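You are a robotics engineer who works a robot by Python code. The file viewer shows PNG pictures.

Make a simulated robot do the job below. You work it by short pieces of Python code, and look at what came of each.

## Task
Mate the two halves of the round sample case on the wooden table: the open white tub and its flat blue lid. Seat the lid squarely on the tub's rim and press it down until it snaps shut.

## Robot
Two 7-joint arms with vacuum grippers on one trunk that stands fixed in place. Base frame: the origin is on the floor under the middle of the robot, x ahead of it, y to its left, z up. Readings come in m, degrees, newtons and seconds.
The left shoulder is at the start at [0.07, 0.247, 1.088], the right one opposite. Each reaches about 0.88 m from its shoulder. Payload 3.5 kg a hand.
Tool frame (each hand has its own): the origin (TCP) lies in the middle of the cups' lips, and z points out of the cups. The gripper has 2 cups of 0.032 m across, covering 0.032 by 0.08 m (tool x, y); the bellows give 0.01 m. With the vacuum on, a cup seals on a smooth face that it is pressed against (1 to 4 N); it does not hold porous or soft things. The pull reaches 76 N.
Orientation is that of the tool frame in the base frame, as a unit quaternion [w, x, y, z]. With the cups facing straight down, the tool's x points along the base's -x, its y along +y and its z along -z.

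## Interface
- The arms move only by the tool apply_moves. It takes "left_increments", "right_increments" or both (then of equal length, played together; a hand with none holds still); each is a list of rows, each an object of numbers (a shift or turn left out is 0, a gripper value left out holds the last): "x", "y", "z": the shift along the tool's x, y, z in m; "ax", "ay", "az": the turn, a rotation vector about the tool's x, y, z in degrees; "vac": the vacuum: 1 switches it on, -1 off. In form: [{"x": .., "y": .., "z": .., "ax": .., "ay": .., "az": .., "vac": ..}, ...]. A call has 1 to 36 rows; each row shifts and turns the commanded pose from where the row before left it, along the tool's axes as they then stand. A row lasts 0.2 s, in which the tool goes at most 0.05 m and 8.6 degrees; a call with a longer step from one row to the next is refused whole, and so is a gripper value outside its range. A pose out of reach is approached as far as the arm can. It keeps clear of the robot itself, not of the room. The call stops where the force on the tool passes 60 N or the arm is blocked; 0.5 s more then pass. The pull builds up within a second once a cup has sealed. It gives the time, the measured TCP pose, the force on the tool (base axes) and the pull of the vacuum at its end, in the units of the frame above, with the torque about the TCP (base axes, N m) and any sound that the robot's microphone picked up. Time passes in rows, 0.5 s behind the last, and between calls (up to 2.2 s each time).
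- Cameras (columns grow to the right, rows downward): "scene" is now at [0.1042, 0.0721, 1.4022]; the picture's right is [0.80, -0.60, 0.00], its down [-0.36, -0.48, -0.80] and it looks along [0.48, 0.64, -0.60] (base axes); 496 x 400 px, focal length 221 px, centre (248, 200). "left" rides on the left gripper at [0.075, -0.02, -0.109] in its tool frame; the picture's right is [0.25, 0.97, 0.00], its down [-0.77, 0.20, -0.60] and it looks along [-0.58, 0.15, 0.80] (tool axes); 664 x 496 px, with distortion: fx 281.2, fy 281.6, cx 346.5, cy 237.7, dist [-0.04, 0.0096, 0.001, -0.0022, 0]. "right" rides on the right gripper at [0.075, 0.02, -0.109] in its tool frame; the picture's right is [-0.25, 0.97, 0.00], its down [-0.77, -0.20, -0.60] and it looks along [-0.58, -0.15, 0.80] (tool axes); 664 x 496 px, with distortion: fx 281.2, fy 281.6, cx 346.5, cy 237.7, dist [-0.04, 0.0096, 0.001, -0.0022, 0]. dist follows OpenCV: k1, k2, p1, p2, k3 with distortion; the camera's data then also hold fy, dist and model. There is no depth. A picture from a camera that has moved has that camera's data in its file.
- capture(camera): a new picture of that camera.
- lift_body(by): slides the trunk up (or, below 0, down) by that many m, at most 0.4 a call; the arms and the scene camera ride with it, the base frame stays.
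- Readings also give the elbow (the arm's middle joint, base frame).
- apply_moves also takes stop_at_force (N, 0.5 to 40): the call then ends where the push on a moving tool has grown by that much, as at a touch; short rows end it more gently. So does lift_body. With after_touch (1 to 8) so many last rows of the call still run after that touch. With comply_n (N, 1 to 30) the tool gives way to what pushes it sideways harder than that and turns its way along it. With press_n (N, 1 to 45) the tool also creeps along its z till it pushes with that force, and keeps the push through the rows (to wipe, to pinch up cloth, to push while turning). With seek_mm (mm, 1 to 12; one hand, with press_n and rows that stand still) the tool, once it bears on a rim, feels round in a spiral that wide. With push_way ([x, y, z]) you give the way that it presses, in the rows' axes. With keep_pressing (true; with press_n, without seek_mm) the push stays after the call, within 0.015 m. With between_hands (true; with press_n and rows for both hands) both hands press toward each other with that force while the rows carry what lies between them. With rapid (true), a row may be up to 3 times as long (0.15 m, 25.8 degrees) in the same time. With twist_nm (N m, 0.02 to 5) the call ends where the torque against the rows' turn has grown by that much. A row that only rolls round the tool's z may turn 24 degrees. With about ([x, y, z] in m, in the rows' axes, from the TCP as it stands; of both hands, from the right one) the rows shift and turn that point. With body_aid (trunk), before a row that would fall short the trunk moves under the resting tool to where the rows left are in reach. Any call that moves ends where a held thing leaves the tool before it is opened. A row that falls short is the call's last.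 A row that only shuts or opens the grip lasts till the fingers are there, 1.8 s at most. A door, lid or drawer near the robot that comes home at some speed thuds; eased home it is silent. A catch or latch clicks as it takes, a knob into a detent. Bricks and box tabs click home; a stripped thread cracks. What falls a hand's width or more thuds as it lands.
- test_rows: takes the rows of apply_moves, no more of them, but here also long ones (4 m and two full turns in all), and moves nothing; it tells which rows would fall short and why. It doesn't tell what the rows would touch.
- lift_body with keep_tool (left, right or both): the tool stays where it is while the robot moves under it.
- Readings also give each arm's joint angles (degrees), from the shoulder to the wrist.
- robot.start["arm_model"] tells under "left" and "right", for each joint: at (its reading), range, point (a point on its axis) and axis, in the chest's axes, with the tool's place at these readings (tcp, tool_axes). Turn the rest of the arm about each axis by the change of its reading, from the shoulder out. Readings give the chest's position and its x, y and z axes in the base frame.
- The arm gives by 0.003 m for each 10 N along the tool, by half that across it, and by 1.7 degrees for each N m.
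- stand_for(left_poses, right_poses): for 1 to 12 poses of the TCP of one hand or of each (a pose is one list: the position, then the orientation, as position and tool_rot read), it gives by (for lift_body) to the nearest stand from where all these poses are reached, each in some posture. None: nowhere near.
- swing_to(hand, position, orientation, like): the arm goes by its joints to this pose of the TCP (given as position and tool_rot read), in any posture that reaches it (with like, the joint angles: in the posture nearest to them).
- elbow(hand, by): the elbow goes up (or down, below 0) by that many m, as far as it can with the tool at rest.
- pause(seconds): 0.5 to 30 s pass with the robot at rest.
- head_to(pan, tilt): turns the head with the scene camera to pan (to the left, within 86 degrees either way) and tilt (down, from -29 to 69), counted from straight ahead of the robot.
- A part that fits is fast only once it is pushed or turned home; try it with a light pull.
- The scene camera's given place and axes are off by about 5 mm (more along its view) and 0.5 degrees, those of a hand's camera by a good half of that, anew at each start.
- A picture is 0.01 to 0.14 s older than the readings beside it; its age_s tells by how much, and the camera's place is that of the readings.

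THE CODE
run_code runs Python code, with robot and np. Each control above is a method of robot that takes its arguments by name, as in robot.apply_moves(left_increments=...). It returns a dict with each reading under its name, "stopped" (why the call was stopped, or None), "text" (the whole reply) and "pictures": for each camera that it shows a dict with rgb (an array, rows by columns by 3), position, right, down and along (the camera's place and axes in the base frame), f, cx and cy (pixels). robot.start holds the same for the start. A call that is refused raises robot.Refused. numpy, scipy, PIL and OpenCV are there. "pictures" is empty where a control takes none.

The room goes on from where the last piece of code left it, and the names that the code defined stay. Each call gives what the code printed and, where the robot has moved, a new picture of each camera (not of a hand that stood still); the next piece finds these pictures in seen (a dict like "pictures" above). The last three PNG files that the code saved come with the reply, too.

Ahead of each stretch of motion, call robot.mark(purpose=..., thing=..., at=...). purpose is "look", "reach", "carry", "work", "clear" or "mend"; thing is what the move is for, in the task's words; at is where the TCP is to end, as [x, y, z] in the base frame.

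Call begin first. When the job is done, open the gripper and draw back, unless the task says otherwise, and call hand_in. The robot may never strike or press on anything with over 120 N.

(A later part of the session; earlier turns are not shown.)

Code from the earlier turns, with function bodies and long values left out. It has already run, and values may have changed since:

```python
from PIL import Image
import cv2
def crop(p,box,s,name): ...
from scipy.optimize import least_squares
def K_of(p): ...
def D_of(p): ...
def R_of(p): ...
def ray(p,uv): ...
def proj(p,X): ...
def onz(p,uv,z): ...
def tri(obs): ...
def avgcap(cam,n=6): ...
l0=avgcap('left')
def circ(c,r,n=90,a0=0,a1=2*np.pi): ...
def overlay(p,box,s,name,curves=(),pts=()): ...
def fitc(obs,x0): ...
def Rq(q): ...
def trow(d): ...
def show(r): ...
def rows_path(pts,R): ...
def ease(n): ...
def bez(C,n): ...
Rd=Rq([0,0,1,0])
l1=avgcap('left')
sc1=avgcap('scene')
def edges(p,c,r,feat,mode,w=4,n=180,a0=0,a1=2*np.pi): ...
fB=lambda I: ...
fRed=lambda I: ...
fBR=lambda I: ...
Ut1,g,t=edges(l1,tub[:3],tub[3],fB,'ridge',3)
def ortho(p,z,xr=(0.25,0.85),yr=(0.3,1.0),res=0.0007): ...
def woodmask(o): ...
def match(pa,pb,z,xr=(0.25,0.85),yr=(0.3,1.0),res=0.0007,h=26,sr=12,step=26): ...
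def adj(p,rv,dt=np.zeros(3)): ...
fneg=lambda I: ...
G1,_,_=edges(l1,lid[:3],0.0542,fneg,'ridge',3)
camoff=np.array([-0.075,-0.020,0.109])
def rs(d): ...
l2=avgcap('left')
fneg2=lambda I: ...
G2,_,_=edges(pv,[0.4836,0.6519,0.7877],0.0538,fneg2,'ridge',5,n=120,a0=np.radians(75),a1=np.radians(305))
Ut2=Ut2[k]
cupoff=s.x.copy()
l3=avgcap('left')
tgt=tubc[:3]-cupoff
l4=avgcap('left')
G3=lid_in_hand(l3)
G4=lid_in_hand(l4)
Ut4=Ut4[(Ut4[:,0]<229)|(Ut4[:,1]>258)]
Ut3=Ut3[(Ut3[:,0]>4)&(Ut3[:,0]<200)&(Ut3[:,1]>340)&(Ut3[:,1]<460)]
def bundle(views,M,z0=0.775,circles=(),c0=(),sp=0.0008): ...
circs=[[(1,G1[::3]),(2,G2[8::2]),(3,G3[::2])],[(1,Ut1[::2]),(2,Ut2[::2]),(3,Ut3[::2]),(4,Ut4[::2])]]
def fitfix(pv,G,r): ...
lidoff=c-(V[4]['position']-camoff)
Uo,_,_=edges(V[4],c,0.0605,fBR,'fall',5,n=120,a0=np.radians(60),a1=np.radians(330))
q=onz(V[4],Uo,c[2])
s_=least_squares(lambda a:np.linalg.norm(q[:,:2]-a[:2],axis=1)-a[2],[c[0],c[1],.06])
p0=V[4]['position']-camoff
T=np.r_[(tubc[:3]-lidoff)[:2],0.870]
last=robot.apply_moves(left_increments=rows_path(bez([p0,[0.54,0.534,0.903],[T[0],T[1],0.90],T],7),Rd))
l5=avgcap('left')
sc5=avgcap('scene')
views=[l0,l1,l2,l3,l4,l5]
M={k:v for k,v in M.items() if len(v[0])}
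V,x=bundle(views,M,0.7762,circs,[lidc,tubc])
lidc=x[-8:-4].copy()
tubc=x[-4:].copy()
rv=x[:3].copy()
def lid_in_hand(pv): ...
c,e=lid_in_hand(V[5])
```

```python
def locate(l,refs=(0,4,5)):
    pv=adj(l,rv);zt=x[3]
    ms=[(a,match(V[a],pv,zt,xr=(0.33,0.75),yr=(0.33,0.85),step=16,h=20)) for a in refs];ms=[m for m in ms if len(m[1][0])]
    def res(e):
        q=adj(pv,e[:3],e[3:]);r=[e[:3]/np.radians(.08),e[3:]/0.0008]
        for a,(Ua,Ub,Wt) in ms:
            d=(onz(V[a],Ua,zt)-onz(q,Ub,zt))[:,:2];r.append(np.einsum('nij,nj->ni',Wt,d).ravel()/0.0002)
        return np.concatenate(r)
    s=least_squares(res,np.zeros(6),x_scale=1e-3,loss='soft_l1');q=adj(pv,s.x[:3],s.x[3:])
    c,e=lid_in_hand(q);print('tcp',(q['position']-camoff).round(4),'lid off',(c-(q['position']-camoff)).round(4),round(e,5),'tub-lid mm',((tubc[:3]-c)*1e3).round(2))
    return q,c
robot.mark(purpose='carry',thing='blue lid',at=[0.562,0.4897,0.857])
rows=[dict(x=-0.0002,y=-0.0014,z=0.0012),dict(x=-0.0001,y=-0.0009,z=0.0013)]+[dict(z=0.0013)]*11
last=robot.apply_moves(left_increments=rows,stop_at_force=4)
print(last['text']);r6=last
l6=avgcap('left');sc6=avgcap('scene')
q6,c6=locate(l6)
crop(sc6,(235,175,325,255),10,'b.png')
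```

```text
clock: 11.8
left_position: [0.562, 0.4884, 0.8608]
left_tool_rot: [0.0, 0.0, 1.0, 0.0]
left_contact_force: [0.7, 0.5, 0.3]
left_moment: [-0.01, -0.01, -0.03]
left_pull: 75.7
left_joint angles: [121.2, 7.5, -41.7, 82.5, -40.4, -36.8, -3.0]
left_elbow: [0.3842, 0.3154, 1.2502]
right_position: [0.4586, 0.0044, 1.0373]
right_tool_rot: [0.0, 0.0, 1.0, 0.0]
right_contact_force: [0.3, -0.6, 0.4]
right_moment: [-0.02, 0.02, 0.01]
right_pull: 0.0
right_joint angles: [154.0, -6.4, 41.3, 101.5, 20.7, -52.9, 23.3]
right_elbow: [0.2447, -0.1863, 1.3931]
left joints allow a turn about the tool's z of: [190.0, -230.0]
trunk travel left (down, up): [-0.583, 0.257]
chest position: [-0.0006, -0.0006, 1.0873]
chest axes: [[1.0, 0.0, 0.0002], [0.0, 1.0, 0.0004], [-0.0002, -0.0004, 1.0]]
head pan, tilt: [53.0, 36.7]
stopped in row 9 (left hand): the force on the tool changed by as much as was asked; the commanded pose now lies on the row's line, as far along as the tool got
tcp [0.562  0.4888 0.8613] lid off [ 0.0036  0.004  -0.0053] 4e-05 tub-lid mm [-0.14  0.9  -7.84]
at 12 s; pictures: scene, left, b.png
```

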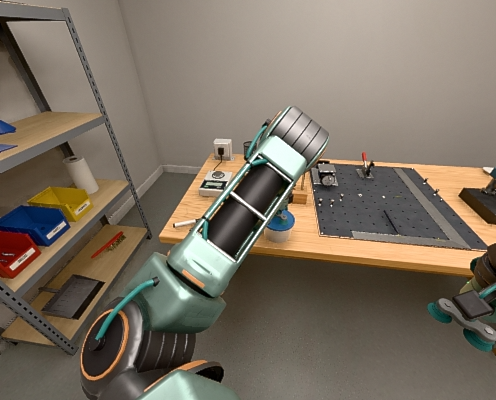

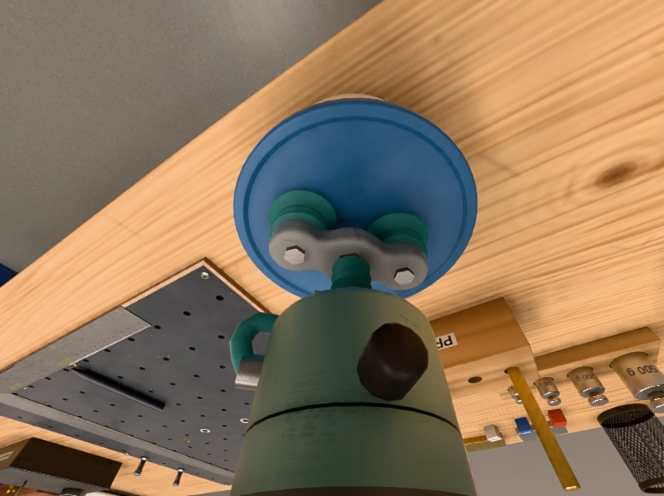

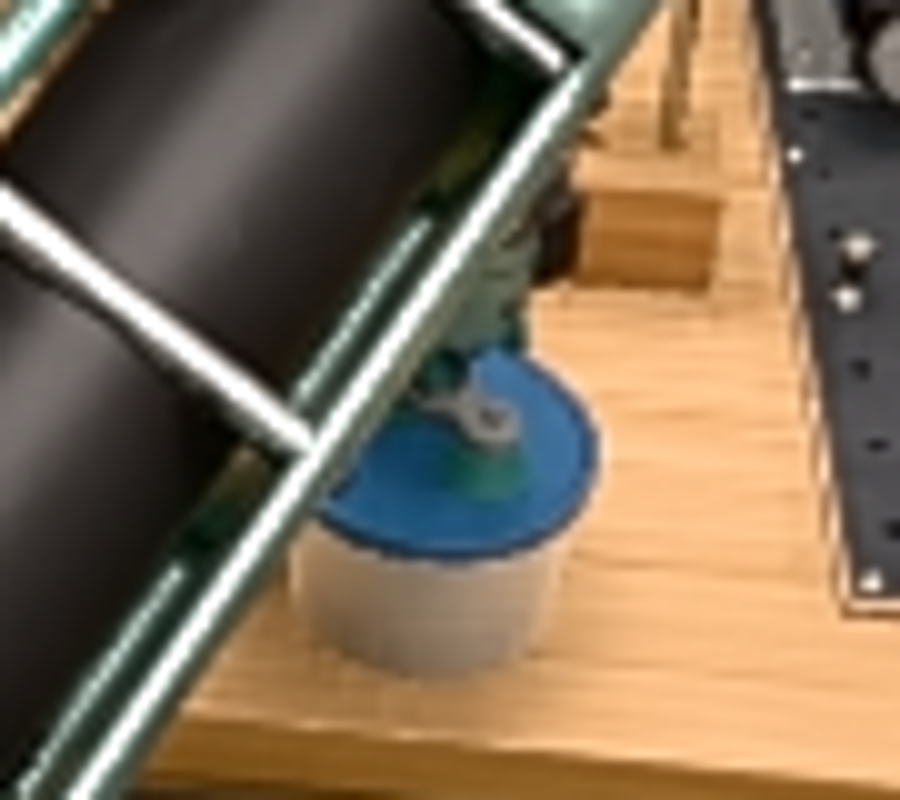

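```python
robot.mark(purpose='work',thing='blue lid',at=[0.562,0.4893,0.855])
rows=[dict(y=0.0005)]+[dict(z=0.0)]*9
last=robot.apply_moves(left_increments=rows,press_n=30)
print(last['text']);r7=last
l7=avgcap('left');sc7=avgcap('scene')
q7,c7=locate(l7)
crop(sc7,(235,175,325,255),10,'b.png')
```

```text
clock: 14.1
left_position: [0.561, 0.488, 0.8505]
left_tool_rot: [0.001, 0.0, 1.0, 0.002]
left_contact_force: [-0.2, 1.1, 26.7]
left_mean force: [0.32, 0.16, 22.94]
left_moment: [-0.09, 0.12, 0.04]
left_pull: 75.5
left_joint angles: [119.8, 7.9, -41.2, 81.7, -39.9, -36.0, -3.1]
left_elbow: [0.3859, 0.3171, 1.24]
right_position: [0.4572, 0.0014, 1.0389]
right_tool_rot: [0.001, 0.0, 1.0, 0.001]
right_contact_force: [-0.1, -0.8, 0.7]
right_mean force: [0.08, -0.02, -0.02]
right_moment: [0.01, 0.0, -0.01]
right_pull: 0.1
right_joint angles: [154.0, -6.4, 41.3, 101.5, 20.7, -52.8, 23.3]
right_elbow: [0.2474, -0.1876, 1.3925]
left joints allow a turn about the tool's z of: [190.0, -230.0]
trunk travel left (down, up): [-0.583, 0.257]
chest position: [-0.0022, -0.0024, 1.0877]
chest axes: [[1.0, 0.0001, 0.0025], [-0.0001, 1.0, 0.0027], [-0.0025, -0.0027, 1.0]]
head pan, tilt: [53.0, 36.7]
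heard: snap
tcp [0.5618 0.4882 0.8519] lid off [ 0.0039  0.0041 -0.0016] 8e-05 tub-lid mm [-0.31  1.34 -2.24]
at 14 s; pictures: scene, left, b.png
```

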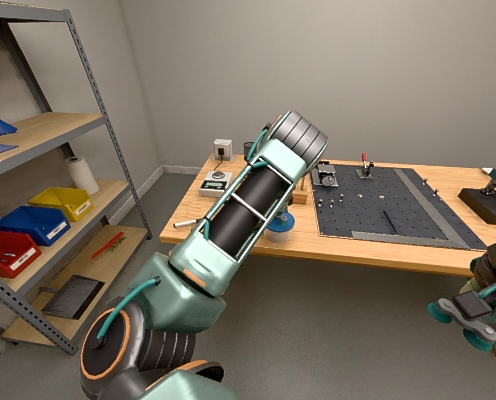

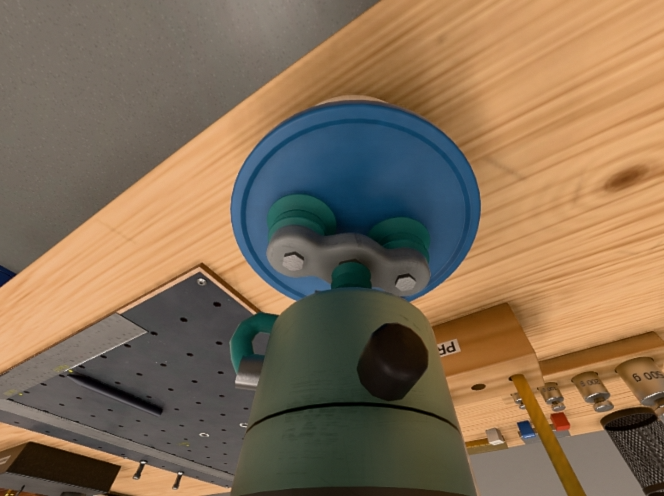

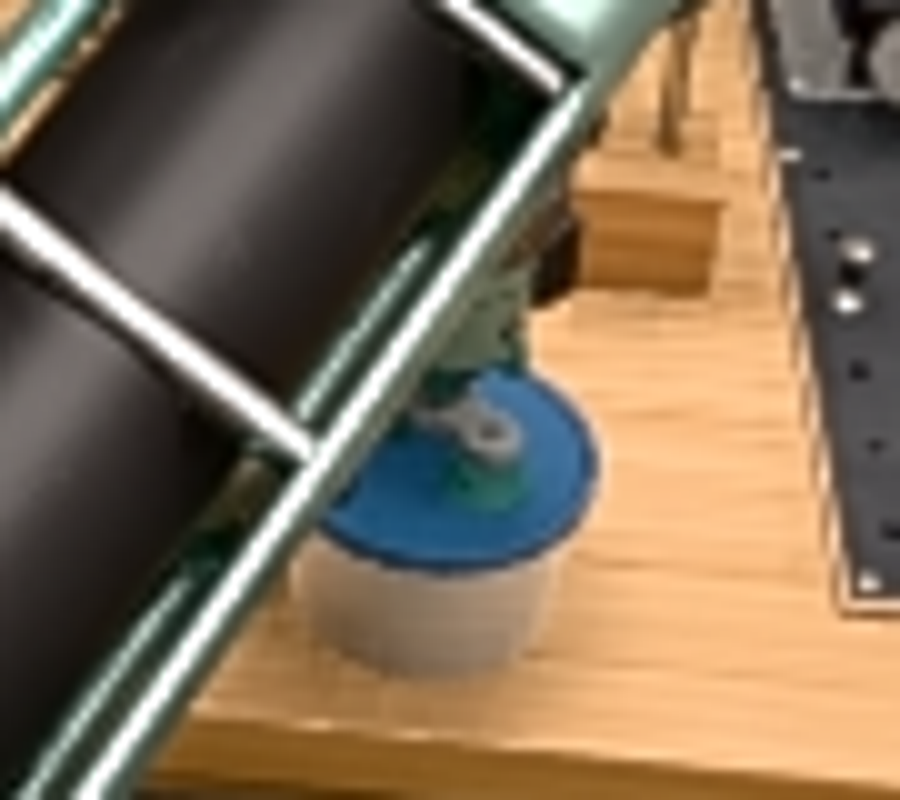

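```python
robot.mark(purpose='work',thing='blue lid',at=[0.562,0.4888,0.861])
last=robot.apply_moves(left_increments=[dict(z=-0.005),dict(z=-0.006),dict(z=-0.005),dict(z=-0.003)])
print(last['text']);r8=last
l8=avgcap('left');sc8=avgcap('scene')
q8,c8=locate(l8)
def strip(ps,box,s,name,vert=False):
    ims=[np.array(Image.fromarray(np.clip(p['rgb'],0,255).astype(np.uint8)).crop(box).resize(((box[2]-box[0])*s,(box[3]-box[1])*s),Image.BICUBIC)) for p in ps]
    Image.fromarray(np.vstack(ims) if vert else np.hstack(ims)).save(name)
strip([sc6,sc7,sc8],(255,195,305,250),10,'b.png')
strip([l6,l7,l8],(290,80,410,125),8,'a.png',True)
```

```text
clock: 15.3
left_position: [0.5595, 0.4891, 0.8554]
left_tool_rot: [0.0, 0.0, 1.0, 0.0]
left_contact_force: [-0.5, -0.1, -0.4]
left_moment: [0.02, 0.0, -0.02]
left_pull: 75.8
left_joint angles: [120.9, 7.6, -41.4, 82.6, -40.0, -36.5, -3.3]
left_elbow: [0.3827, 0.3164, 1.2492]
right_position: [0.4582, 0.0032, 1.0373]
right_tool_rot: [0.0, 0.0, 1.0, 0.0]
right_contact_force: [-0.1, -0.4, -0.5]
right_moment: [-0.01, 0.02, 0.0]
right_pull: 0.1
right_joint angles: [154.1, -6.4, 41.3, 101.5, 20.7, -52.9, 23.3]
right_elbow: [0.2437, -0.1858, 1.3946]
left joints allow a turn about the tool's z of: [190.0, -230.0]
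trunk travel left (down, up): [-0.583, 0.257]
chest position: [0.0002, -0.0006, 1.0882]
chest axes: [[1.0, 0.0001, 0.0001], [-0.0001, 1.0, 0.0003], [-0.0001, -0.0003, 1.0]]
head pan, tilt: [53.0, 36.7]
tcp [0.5615 0.4889 0.8572] lid off [ 0.0034  0.004  -0.0014] 7e-05 tub-lid mm [ 0.49  0.74 -7.65]
at 15 s; pictures: scene, left, b.png, a.png
```

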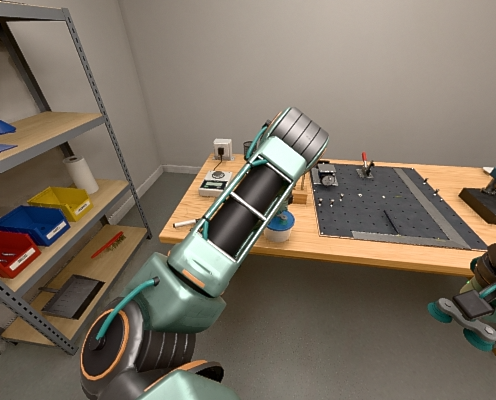

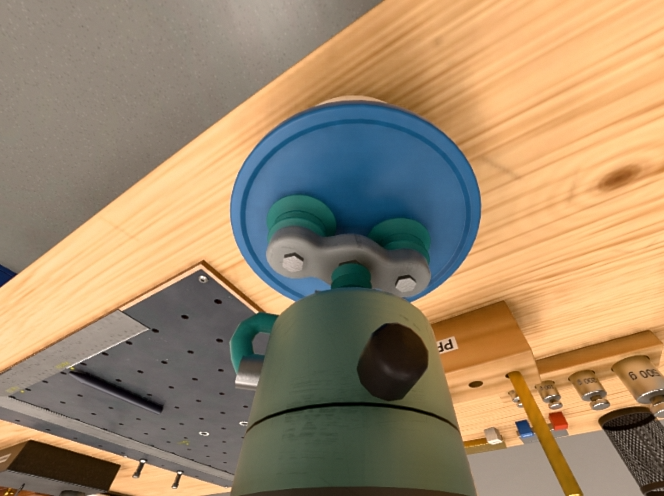

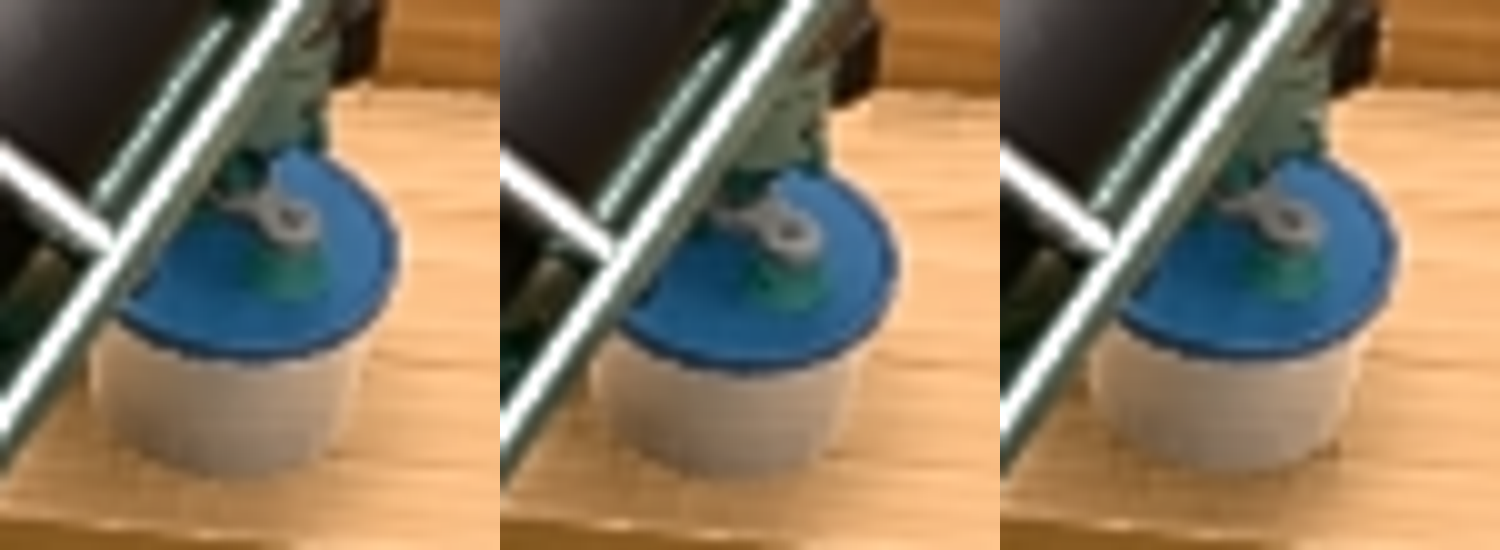

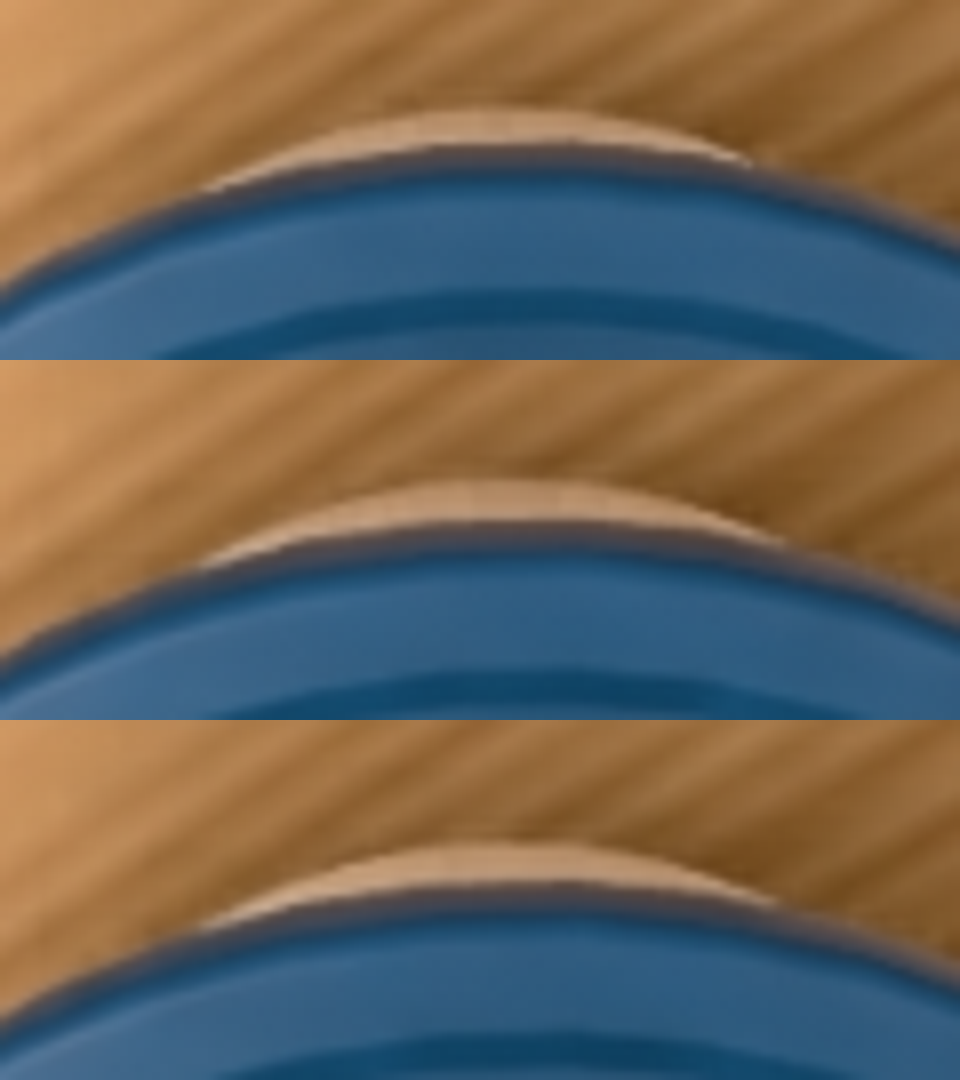

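```python
robot.mark(purpose='carry',thing='round sample case',at=[0.5615,0.4889,0.851])
last=robot.apply_moves(left_increments=[dict(z=0.002)]*2+[dict(z=0.0013)]*4,stop_at_force=4)
show(last)
if last['stopped']:
    robot.mark(purpose='clear',thing='round sample case',at=[0.5615,0.4889,0.851])
    last=robot.apply_moves(left_increments=[dict(vac=-1),dict(z=0.0)])
    print(last['text'])
```

```text
stopped stopped in row 6 (left hand): the force on the tool changed by as much as was asked; the commanded pose now lies on the row's line, as far along as the tool got
clock 17.1
left_position [0.5623, 0.4887, 0.8516]
left_tool_rot [0.0, 0.0, 1.0, 0.0]
left_contact_force [0.7, -0.1, -0.1]
left_moment [-0.01, -0.02, 0.02]
left_pull 76.3
left_joint angles [120.3, 7.8, -41.1, 82.2, -39.8, -36.2, -3.2]
chest position [0.0002, -0.0005, 1.0882]
clock: 17.8
left_position: [0.5622, 0.4886, 0.8516]
left_tool_rot: [0.0, 0.0, 1.0, 0.0]
left_contact_force: [-1.5, -0.5, 3.6]
left_mean force: [-0.14, -0.01, 1.74]
left_moment: [-0.02, 0.01, -0.02]
left_pull: 0.1
left_joint angles: [120.3, 7.7, -41.1, 82.2, -39.7, -36.2, -3.2]
left_elbow: [0.3836, 0.3161, 1.243]
right_position: [0.4581, 0.0034, 1.0369]
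right_tool_rot: [0.0, 0.0, 1.0, 0.0]
right_contact_force: [-0.2, -0.3, -0.3]
right_mean force: [0.13, -0.38, 0.1]
right_moment: [-0.02, -0.01, 0.0]
right_pull: 0.0
right_joint angles: [154.0, -6.4, 41.3, 101.5, 20.7, -52.9, 23.3]
right_elbow: [0.2452, -0.1913, 1.3953]
left joints allow a turn about the tool's z of: [190.0, -230.0]
trunk travel left (down, up): [-0.583, 0.257]
chest position: [0.0002, -0.0003, 1.0883]
chest axes: [[1.0, 0.0, 0.0001], [0.0, 1.0, 0.0001], [-0.0001, -0.0001, 1.0]]
head pan, tilt: [53.0, 36.7]
at 18 s; pictures: scene, left
```

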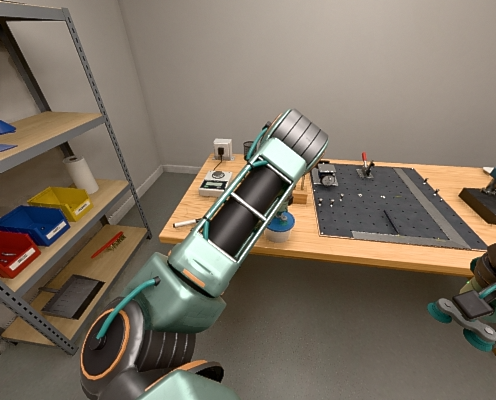

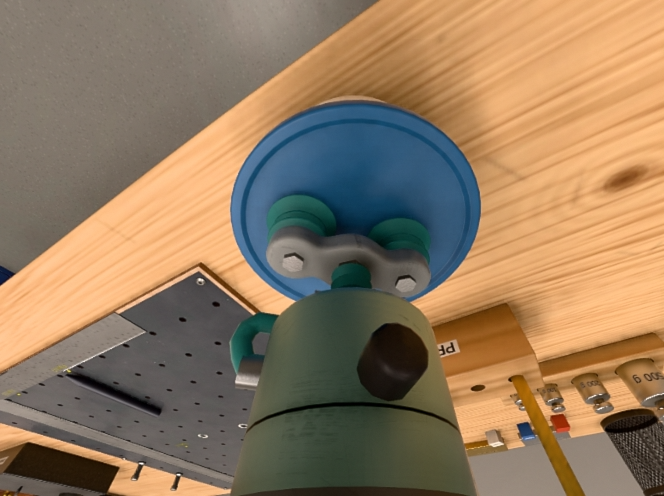

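```python
p0=np.array([0.562,0.4887,0.8516]);T=[0.50,0.58,0.98]
robot.mark(purpose='clear',thing='round sample case',at=T)
last=robot.apply_moves(left_increments=rows_path(bez([p0,p0+[0,0,0.05],[0.55,0.505,0.955],T],6),Rd))
show(last)
l9=avgcap('left');sc9=avgcap('scene')
pv=adj(l9,rv)
G,_,_=edges(pv,tubc[:3]+[0,-.001,0.002],lidc[3],fneg2,'ridge',3.5,n=120)
s_=least_squares(lambda c:np.linalg.norm(onz(pv,G,c[2])[:,:2]-c[:2],axis=1)-lidc[3],tubc[:3],x_scale=1e-3,loss='soft_l1',f_scale=2e-4)
print('lid - rim mm',((s_.x-tubc[:3])*1e3).round(1),np.median(np.abs(s_.fun)))
crop(l9,(140,90,340,260),6,'a.png');strip([sc1,sc9],(250,195,310,250),10,'b.png')
```

```text
stopped None
clock 19.5
left_position [0.4975, 0.5806, 0.9806]
left_tool_rot [0.0, 0.0, 1.0, -0.001]
left_contact_force [-0.1, 0.1, 0.4]
left_moment [0.02, 0.01, -0.01]
left_pull 0.1
left_joint angles [135.1, 14.3, -53.0, 81.9, -44.9, -49.4, -11.8]
chest position [-0.0001, -0.0008, 1.087]
lid - rim mm [-1.3  1.6  5.8] 0.0003359292468478811
at 19 s; pictures: scene, left, a.png, b.png
```

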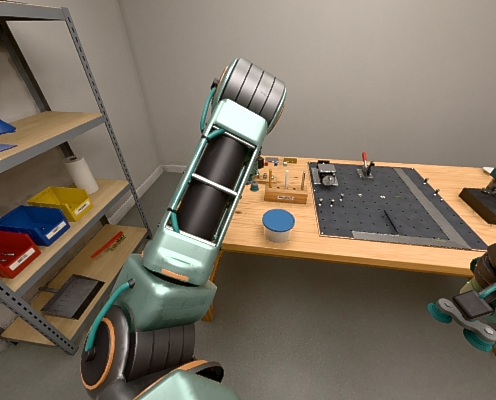

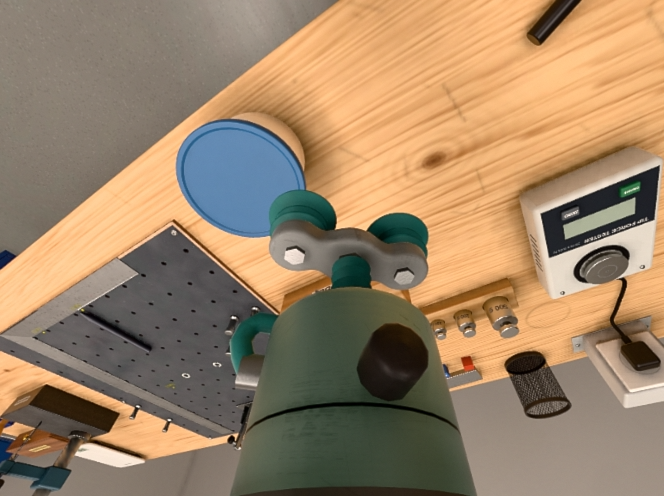

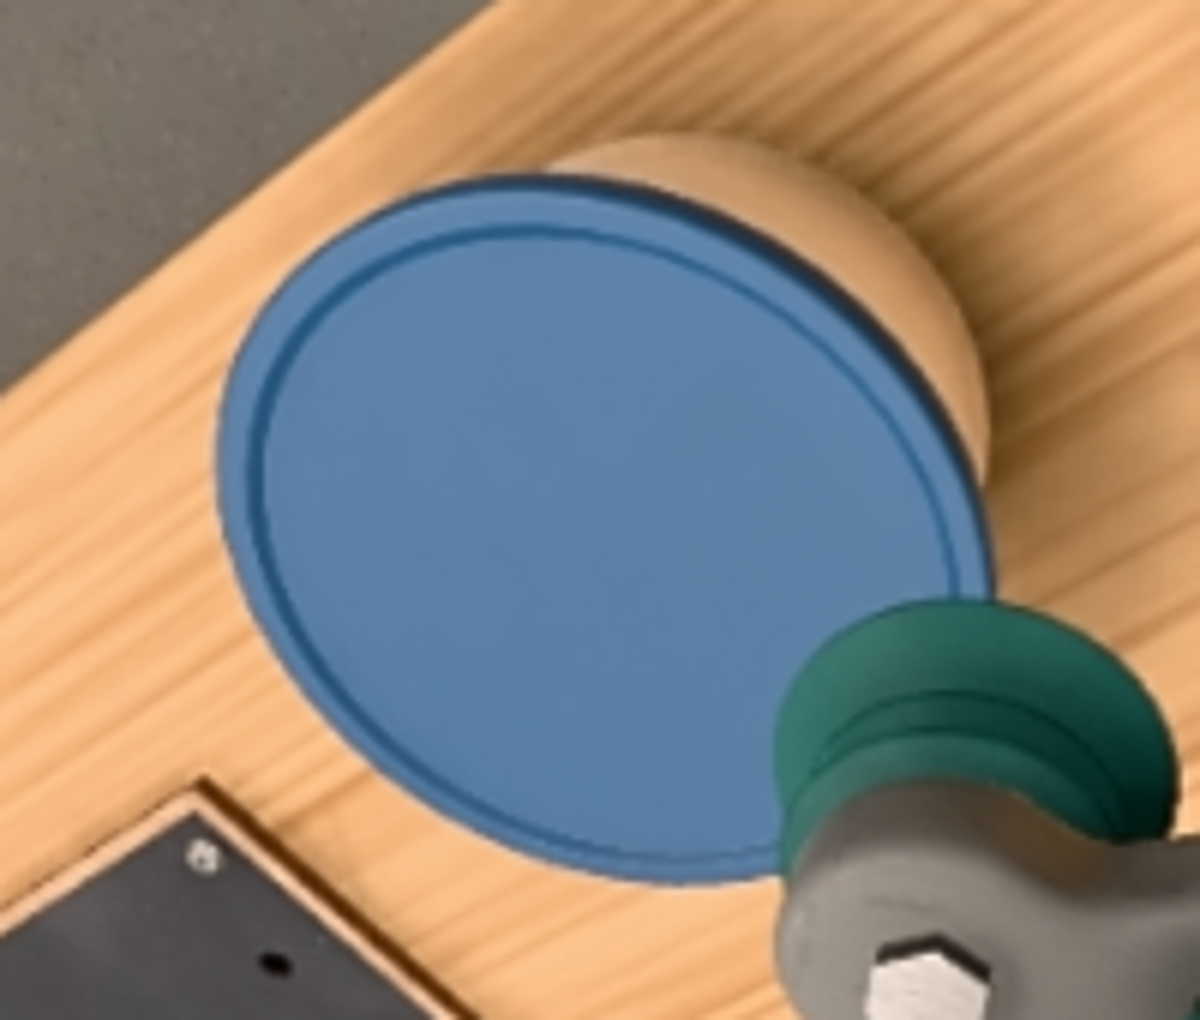

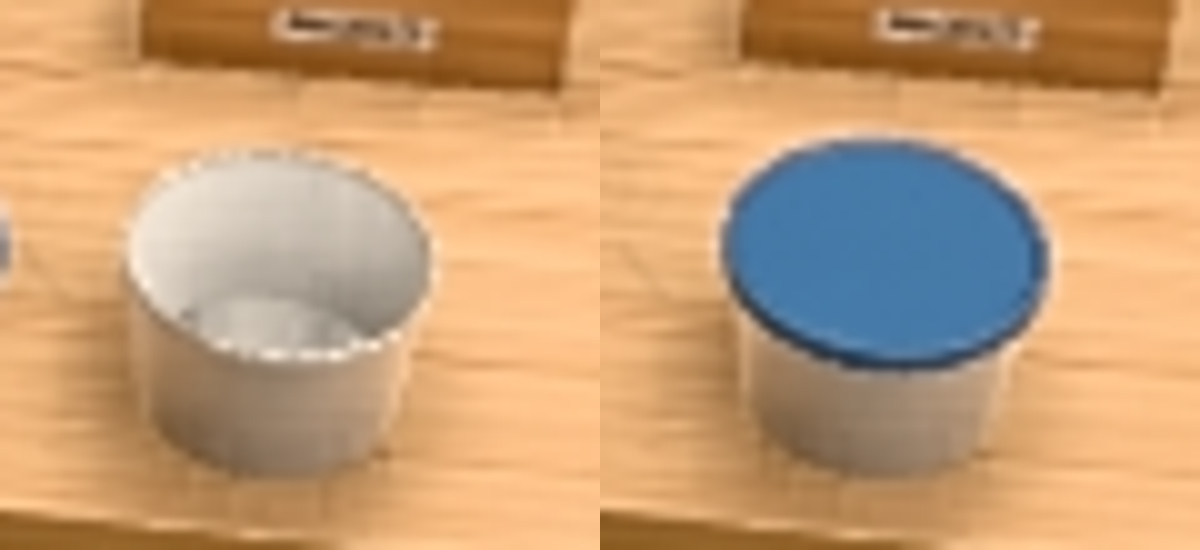

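```python
_l=lid_in_hand
lid_in_hand=lambda q:(tubc[:3],0)
q9,_=locate(l9,refs=(0,1,4,5));lid_in_hand=_l
G,g,t=edges(q9,tubc[:3]+[0,-.001,0.002],lidc[3],lambda I:cv2.GaussianBlur(-I.mean(2),(0,0),0.6),'ridge',2.2,n=180)
G=G[~((G[:,0]>264)&(G[:,1]>185))]
s_=least_squares(lambda c:np.linalg.norm(onz(q9,G,c[2])[:,:2]-c[:2],axis=1)-lidc[3],tubc[:3],x_scale=1e-3,loss='soft_l1',f_scale=2e-4)
print('lid - rim mm',((s_.x-tubc[:3])*1e3).round(1),np.std(s_.fun))
overlay(q9,(160,100,320,250),6,'a.png',[(circ(c7,lidc[3]),'yellow')],[(G,'red')])
```

```text
tcp [0.4988 0.5806 0.9801] lid off [ 0.0666 -0.0869 -0.132 ] 0 tub-lid mm [0. 0. 0.]
lid - rim mm [ 0.5 -0.2  3.4] 0.00010255998511360806
at 19 s; pictures: a.png
```

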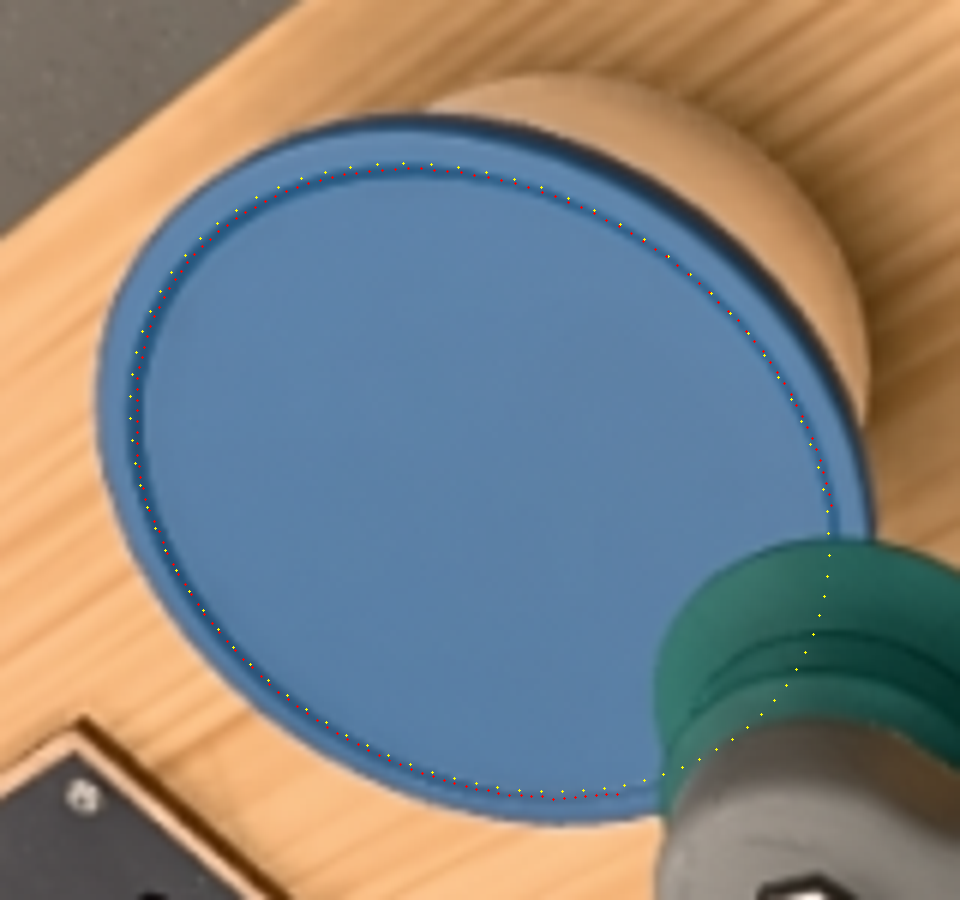

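Request:
hand_in()

```text
Handed in.
```

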